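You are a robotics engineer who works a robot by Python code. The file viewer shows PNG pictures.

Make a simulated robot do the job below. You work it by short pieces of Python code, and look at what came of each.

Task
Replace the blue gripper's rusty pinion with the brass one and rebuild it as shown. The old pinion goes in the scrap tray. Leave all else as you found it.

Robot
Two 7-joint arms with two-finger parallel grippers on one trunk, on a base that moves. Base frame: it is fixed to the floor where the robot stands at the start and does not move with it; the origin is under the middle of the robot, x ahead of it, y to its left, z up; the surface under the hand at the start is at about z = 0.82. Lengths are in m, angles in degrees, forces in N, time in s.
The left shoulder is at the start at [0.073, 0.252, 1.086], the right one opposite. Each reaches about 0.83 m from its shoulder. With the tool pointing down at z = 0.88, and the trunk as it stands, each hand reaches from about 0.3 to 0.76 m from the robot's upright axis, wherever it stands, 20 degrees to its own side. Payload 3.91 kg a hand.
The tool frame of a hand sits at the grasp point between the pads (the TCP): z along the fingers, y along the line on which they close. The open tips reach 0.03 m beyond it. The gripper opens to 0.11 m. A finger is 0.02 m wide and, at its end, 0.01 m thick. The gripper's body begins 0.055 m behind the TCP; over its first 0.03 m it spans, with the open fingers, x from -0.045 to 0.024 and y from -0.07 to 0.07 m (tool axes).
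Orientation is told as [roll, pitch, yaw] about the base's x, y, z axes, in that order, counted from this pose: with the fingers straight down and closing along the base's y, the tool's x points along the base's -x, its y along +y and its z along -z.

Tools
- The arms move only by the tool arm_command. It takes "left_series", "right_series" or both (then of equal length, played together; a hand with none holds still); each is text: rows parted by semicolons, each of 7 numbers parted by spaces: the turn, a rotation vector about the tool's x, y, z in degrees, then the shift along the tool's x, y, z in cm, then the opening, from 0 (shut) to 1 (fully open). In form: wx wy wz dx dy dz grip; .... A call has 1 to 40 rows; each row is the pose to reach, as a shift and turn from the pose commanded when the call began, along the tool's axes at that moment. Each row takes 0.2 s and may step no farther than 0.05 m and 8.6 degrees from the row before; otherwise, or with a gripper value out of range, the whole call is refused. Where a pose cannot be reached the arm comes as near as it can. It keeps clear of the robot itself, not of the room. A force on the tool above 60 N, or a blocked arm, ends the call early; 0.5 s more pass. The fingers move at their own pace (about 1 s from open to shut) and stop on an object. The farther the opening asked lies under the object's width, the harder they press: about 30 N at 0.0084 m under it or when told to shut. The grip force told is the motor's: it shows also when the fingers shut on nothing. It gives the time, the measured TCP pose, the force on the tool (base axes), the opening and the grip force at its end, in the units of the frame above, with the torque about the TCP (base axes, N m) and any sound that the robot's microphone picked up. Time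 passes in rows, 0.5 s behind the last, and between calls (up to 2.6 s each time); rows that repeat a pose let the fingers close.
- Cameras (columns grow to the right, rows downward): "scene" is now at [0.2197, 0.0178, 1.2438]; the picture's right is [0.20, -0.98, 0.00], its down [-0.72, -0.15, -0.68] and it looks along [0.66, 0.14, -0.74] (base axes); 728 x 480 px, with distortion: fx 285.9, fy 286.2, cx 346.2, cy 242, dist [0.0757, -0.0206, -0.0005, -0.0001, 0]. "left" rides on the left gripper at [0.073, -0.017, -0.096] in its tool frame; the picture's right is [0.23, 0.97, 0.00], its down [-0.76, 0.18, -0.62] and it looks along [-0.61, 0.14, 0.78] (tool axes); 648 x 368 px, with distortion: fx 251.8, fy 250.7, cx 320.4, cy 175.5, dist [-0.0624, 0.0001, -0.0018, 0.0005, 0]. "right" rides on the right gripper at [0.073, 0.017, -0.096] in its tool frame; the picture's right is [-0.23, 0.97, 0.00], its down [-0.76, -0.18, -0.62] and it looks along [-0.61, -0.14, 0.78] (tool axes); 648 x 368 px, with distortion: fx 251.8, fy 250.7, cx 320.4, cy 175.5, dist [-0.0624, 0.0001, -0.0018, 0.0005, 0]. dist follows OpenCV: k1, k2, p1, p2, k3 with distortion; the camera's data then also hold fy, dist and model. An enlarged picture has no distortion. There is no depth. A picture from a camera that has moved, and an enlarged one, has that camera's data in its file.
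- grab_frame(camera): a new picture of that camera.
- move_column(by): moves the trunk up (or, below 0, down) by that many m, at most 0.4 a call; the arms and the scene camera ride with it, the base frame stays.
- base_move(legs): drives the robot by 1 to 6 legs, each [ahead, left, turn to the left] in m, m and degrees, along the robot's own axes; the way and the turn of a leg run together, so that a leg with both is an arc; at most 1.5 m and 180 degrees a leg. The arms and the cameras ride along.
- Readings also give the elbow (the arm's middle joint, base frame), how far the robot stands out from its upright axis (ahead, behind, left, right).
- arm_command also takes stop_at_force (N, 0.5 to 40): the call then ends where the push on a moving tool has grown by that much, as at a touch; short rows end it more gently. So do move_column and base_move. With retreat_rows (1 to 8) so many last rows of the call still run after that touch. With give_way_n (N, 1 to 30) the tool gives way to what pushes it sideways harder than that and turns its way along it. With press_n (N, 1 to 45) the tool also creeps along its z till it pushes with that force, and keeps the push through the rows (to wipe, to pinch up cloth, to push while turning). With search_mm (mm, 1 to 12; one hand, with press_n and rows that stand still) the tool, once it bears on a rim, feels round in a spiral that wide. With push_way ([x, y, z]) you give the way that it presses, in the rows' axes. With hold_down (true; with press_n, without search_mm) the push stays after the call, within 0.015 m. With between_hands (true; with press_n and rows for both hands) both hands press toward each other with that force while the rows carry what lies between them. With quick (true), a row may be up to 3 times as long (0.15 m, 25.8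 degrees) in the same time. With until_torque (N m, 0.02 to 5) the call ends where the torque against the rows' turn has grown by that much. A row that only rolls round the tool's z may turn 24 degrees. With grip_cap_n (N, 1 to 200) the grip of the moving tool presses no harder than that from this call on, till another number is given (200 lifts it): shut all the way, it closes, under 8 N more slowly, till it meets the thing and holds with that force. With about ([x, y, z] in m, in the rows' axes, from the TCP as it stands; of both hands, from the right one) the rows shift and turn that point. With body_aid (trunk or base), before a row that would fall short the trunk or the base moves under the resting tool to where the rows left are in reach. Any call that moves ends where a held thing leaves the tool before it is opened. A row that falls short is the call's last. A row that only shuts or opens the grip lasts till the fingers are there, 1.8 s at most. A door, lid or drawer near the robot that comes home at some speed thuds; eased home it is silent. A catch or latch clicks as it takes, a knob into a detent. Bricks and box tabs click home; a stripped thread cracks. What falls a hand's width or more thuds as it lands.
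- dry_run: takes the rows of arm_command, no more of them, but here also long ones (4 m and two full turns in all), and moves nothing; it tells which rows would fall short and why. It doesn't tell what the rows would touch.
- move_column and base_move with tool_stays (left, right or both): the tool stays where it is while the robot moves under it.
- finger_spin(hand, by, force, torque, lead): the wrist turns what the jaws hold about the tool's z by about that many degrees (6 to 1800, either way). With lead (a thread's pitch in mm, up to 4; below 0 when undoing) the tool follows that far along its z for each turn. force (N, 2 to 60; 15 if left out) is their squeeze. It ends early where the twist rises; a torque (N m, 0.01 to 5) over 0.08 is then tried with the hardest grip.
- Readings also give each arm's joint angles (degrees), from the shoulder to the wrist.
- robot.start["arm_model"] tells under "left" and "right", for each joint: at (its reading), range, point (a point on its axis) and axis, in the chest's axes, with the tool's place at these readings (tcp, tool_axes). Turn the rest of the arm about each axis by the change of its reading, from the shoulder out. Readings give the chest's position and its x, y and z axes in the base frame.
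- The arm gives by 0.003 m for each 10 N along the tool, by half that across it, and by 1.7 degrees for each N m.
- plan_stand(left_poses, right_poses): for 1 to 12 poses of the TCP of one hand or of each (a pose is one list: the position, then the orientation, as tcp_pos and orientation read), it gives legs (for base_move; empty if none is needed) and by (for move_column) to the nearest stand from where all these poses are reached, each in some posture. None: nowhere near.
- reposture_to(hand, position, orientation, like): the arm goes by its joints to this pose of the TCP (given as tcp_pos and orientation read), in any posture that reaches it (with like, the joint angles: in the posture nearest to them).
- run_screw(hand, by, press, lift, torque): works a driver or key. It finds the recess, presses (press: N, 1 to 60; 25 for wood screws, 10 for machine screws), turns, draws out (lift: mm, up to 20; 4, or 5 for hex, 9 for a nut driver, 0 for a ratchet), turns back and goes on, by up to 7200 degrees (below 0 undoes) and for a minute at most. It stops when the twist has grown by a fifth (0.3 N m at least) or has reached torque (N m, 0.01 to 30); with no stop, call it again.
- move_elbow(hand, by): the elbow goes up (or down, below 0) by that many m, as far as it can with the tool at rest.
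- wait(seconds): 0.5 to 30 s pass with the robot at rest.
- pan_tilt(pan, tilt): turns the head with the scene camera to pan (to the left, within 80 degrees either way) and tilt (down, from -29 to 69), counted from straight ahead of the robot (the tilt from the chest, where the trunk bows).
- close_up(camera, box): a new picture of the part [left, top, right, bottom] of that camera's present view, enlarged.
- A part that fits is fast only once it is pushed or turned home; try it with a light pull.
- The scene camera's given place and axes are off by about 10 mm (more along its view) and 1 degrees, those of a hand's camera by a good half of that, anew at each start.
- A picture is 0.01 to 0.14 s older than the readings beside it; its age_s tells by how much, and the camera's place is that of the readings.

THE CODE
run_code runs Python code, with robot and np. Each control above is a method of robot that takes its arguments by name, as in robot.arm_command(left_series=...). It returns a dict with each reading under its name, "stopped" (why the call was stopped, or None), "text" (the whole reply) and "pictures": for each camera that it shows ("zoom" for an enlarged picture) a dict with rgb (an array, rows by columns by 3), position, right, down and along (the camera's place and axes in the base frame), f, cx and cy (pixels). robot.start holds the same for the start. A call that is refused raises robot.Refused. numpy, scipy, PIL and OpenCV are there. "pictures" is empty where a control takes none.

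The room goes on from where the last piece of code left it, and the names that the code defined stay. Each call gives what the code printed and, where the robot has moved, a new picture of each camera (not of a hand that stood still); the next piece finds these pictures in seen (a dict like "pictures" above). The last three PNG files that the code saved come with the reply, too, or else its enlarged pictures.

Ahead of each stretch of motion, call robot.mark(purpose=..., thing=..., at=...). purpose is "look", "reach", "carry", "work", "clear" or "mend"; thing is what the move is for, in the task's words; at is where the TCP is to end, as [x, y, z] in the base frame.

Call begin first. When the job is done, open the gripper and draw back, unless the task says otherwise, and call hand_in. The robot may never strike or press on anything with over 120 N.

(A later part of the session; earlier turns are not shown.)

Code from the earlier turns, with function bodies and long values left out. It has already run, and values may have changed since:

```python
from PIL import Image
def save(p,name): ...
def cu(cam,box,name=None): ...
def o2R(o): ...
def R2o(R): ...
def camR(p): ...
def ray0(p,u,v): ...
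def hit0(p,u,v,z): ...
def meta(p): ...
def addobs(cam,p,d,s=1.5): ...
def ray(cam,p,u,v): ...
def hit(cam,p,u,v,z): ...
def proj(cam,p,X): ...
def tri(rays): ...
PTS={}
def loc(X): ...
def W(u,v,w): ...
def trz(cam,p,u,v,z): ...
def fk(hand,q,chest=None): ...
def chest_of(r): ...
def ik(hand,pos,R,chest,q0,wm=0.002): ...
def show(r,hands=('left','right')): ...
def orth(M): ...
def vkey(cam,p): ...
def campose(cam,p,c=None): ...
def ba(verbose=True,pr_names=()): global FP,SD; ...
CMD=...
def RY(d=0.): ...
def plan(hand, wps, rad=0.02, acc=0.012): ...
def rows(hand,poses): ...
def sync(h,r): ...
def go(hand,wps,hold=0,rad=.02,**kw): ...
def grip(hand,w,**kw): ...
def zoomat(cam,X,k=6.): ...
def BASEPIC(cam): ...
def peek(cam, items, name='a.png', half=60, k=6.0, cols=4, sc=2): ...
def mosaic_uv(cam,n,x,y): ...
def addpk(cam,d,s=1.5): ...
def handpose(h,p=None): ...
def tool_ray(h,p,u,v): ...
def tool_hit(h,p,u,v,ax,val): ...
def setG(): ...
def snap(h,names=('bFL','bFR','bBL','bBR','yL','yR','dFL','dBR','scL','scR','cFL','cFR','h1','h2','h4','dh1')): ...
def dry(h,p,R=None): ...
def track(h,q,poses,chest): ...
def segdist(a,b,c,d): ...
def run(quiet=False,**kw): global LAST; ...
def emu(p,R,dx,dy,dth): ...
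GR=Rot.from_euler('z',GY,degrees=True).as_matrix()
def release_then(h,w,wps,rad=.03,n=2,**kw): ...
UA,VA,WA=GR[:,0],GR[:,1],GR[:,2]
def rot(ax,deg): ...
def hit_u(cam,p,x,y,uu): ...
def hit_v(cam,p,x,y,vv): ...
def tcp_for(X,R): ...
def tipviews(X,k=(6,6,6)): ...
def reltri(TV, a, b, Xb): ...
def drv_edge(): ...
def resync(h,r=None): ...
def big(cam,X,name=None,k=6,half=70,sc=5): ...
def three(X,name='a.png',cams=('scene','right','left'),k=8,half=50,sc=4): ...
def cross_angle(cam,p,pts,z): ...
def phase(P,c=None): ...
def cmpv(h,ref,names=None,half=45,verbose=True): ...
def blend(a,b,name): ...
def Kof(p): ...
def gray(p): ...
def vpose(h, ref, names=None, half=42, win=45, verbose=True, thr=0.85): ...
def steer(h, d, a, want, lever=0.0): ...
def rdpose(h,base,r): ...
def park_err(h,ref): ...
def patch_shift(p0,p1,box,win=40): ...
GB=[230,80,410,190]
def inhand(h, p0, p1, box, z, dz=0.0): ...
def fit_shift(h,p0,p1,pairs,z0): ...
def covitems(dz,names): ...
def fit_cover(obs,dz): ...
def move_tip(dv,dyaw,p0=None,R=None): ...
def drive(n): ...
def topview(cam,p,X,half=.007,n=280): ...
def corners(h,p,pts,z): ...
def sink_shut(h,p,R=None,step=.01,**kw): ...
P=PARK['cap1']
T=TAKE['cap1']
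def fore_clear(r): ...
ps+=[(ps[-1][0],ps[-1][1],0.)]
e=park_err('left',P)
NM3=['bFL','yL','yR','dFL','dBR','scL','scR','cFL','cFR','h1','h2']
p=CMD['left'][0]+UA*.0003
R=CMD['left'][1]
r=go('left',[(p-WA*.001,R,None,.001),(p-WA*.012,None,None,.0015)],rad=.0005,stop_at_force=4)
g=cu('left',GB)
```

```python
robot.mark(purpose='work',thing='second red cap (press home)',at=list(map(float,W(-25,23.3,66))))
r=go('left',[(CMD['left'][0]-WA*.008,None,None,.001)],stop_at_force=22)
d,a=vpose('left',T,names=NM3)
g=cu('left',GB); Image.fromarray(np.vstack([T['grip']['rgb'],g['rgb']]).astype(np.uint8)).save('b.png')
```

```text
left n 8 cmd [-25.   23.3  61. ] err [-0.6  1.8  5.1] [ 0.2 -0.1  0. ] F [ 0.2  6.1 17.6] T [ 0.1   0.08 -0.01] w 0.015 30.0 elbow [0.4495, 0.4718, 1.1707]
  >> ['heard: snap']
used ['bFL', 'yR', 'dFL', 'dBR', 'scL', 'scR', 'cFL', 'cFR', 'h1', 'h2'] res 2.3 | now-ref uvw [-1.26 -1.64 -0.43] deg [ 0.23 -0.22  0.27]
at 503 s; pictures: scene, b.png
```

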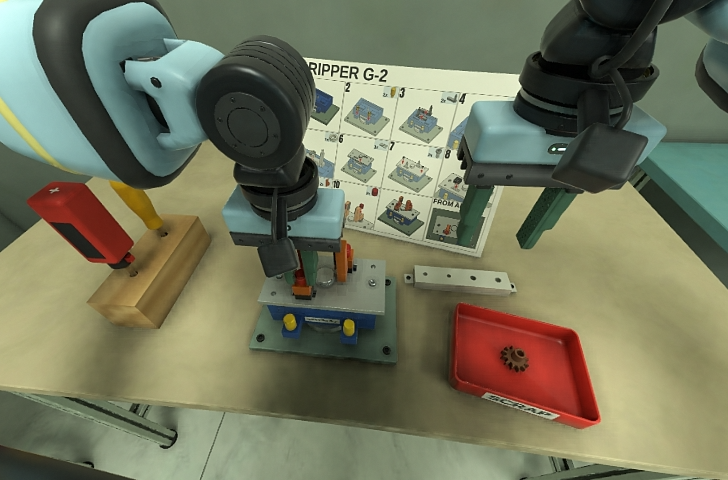

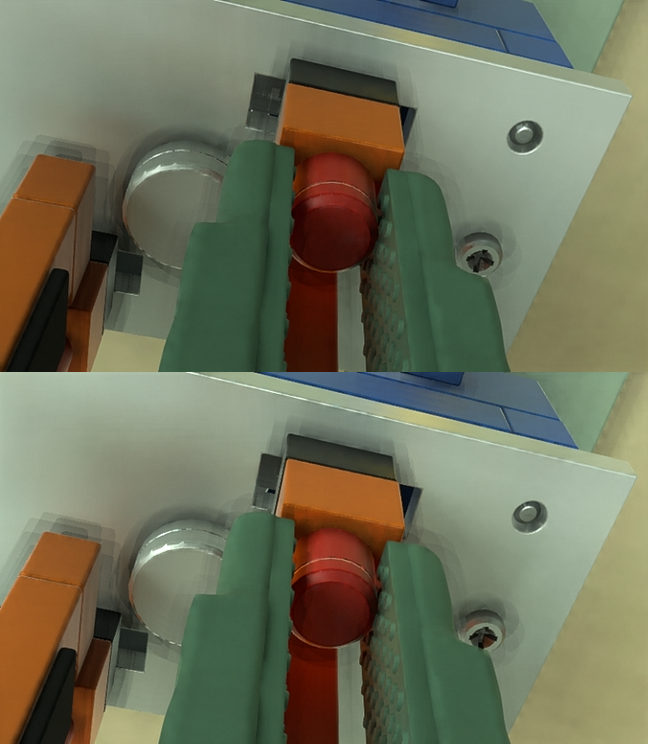

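```python
robot.mark(purpose='work',thing='second red cap (light pull to check)',at=list(map(float,W(-25,23.3,69.7))))
r=go('left',[(CMD['left'][0]+WA*.0088,None,None,.003)],hold=3)
print(r['left_mean force'])
d,a=vpose('left',T,names=NM3)
g=cu('left',GB); Image.fromarray(np.vstack([T['grip']['rgb'],g['rgb']]).astype(np.uint8)).save('b.png')
```

```text
left n 6 cmd [-25.   23.3  69.8] err [-0.3  1.1 -2.6] [0.2 0.  0. ] F [ 0.2 -0.4 -2. ] T [0.04 0.02 0.  ] w 0.015 29.3 elbow [0.4495, 0.4718, 1.1707]
[0.05, 0.13, -1.68]
used ['bFL', 'yR', 'dFL', 'dBR', 'scL', 'scR', 'cFL', 'cFR', 'h1', 'h2'] res 2.4 | now-ref uvw [-1.05 -2.05  1.03] deg [ 0.34 -0.01  0.22]
at 504 s; pictures: scene, b.png
```

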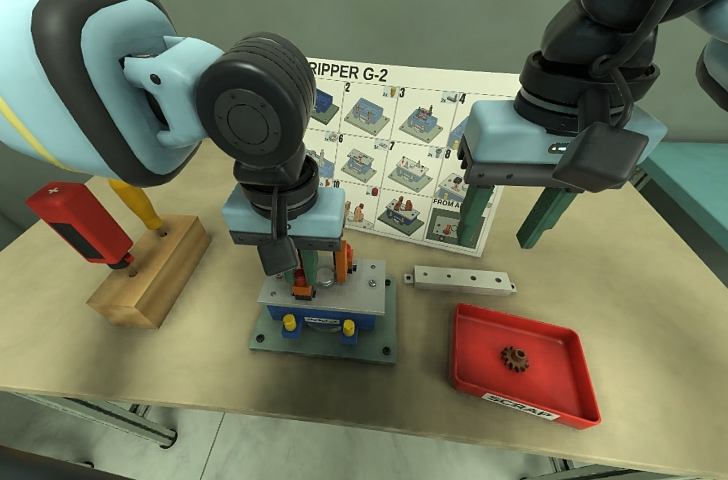

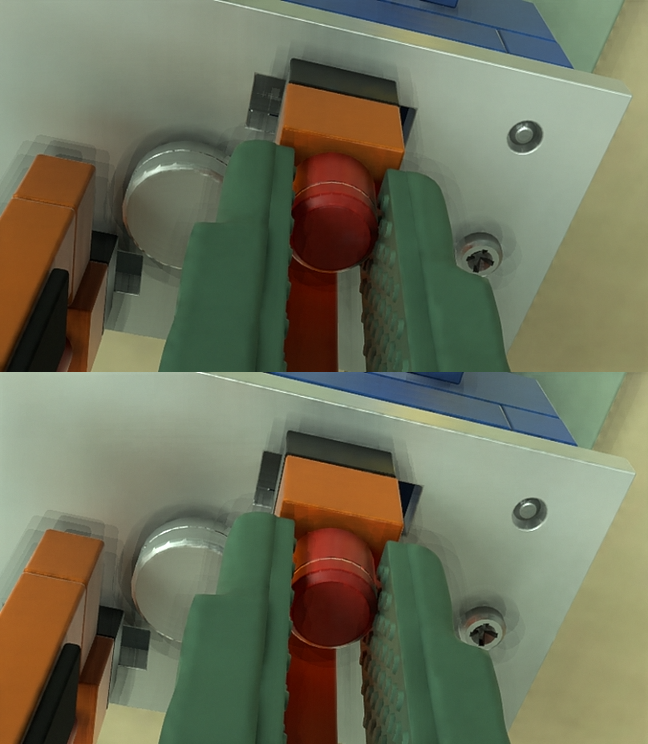

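```python
c=loc(CMD['left'][0])
robot.mark(purpose='clear',thing='rebuilt gripper',at=list(map(float,W(-75,185,175))))
r=release_then('left',.028,[(W(c[0]-3,c[1],125),None,None,.03),(W(-75,185,175),None,.06,.045)],rad=.02); fore_clear(r)
cu('scene',[250,225,400,345],'a.png'); zl=zoomat('left',W(0,0,20),3.5); save(zl,'b.png'); zr=zoomat('right',W(0,0,25),3.5); save(zr,'c.png')
```

```text
left n 11 cmd [-75. 185. 175.] err [-0.6  1.5 -1.2] [0.2 0.  0. ] F [ 0.7 -0.9 -0.8] T [ 0.02 -0.    0.  ] w 0.0607 0.0 elbow [0.3061, 0.567, 1.1771]
forearm axis to driver 0.243 [150.1, 64.3, -85.6, 128.3, 120.0, -105.7, 74.1]
at 508 s; pictures: scene, left, a.png, b.png, c.png
```

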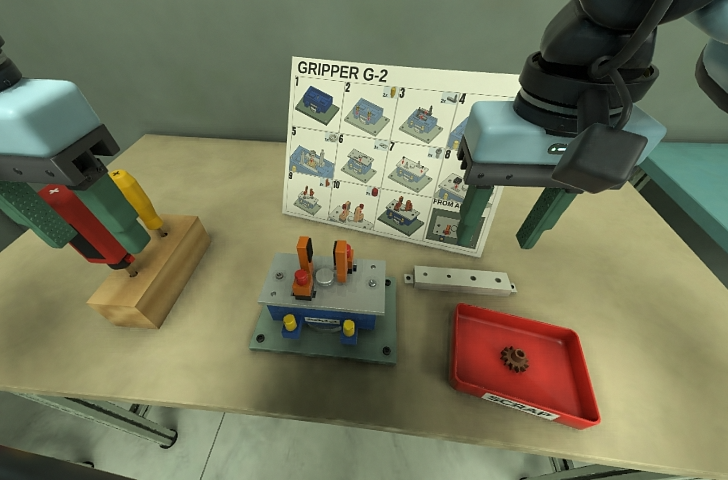

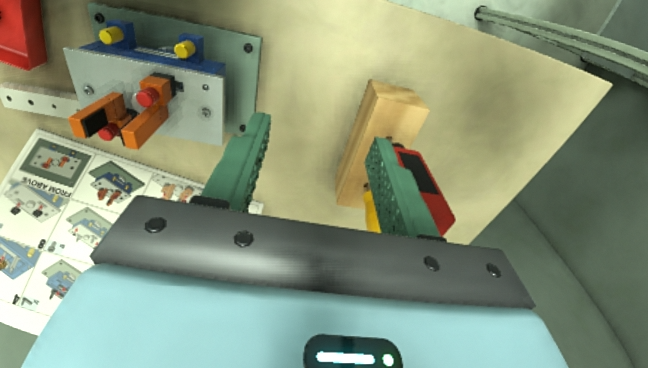

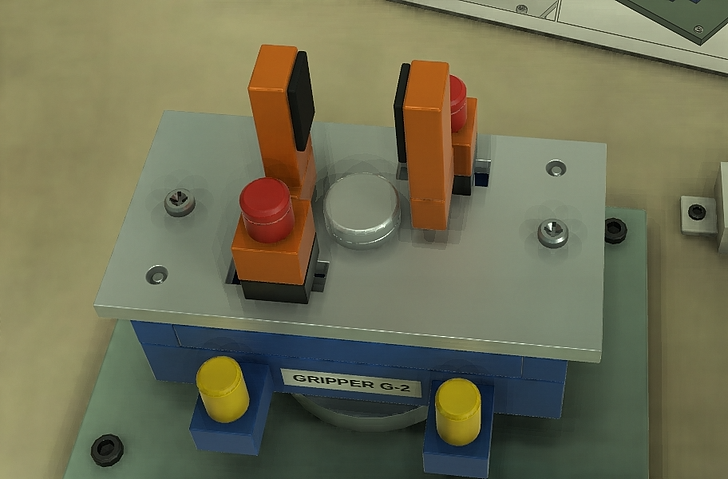

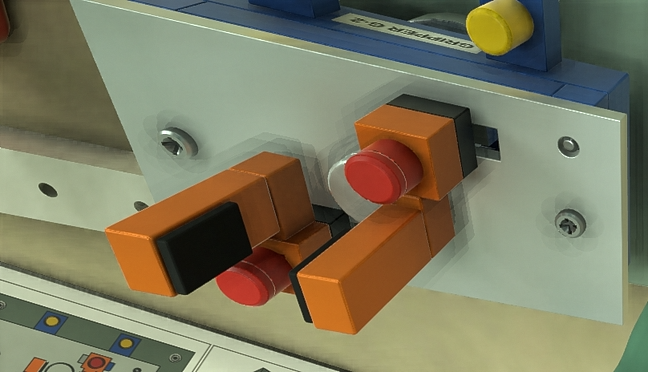

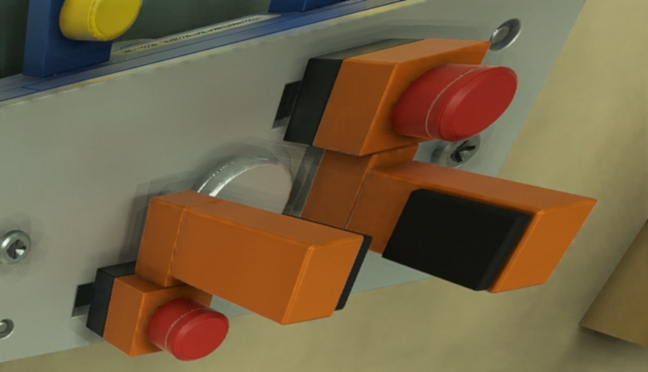

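```python
save(robot.start['pictures']['scene'],'a.png')
cu('scene',[280,55,480,187],'b.png')
q=[big('scene',PTS[n],None,k=6,half=50,sc=4)['rgb'] for n in ['scL','scR']]
q.append(big('scene',W(-1.5,300,0),None,k=3,half=100,sc=2)['rgb'])
Image.fromarray(np.hstack(q)).save('c.png')
```

```text
at 508 s; pictures: a.png, b.png, c.png
```

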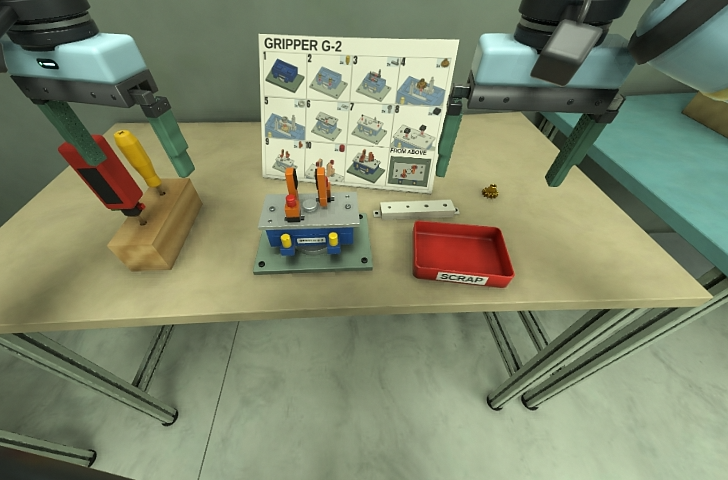

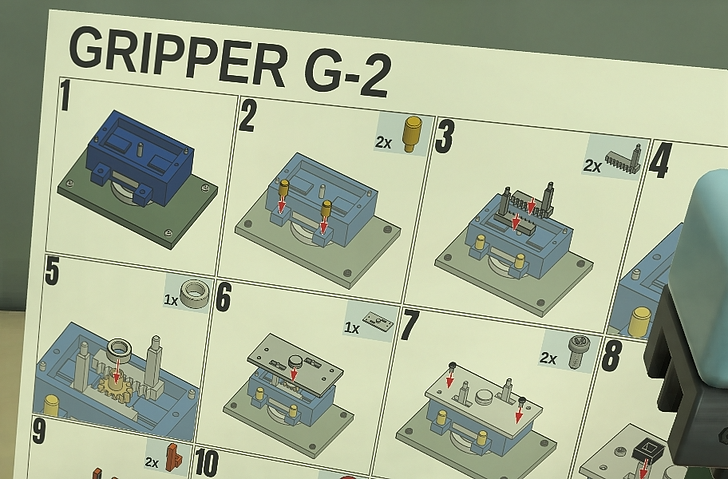

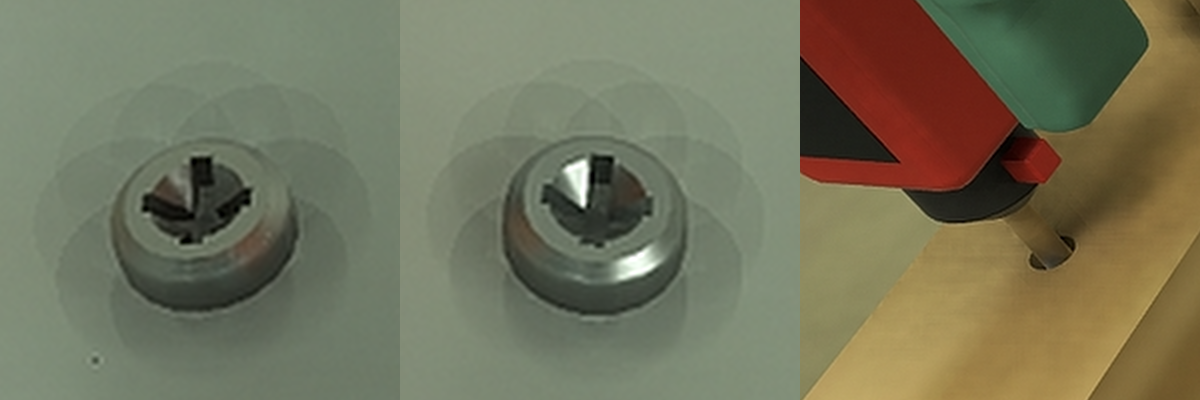

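Request:
hand_in()

```text
Handed in.
```

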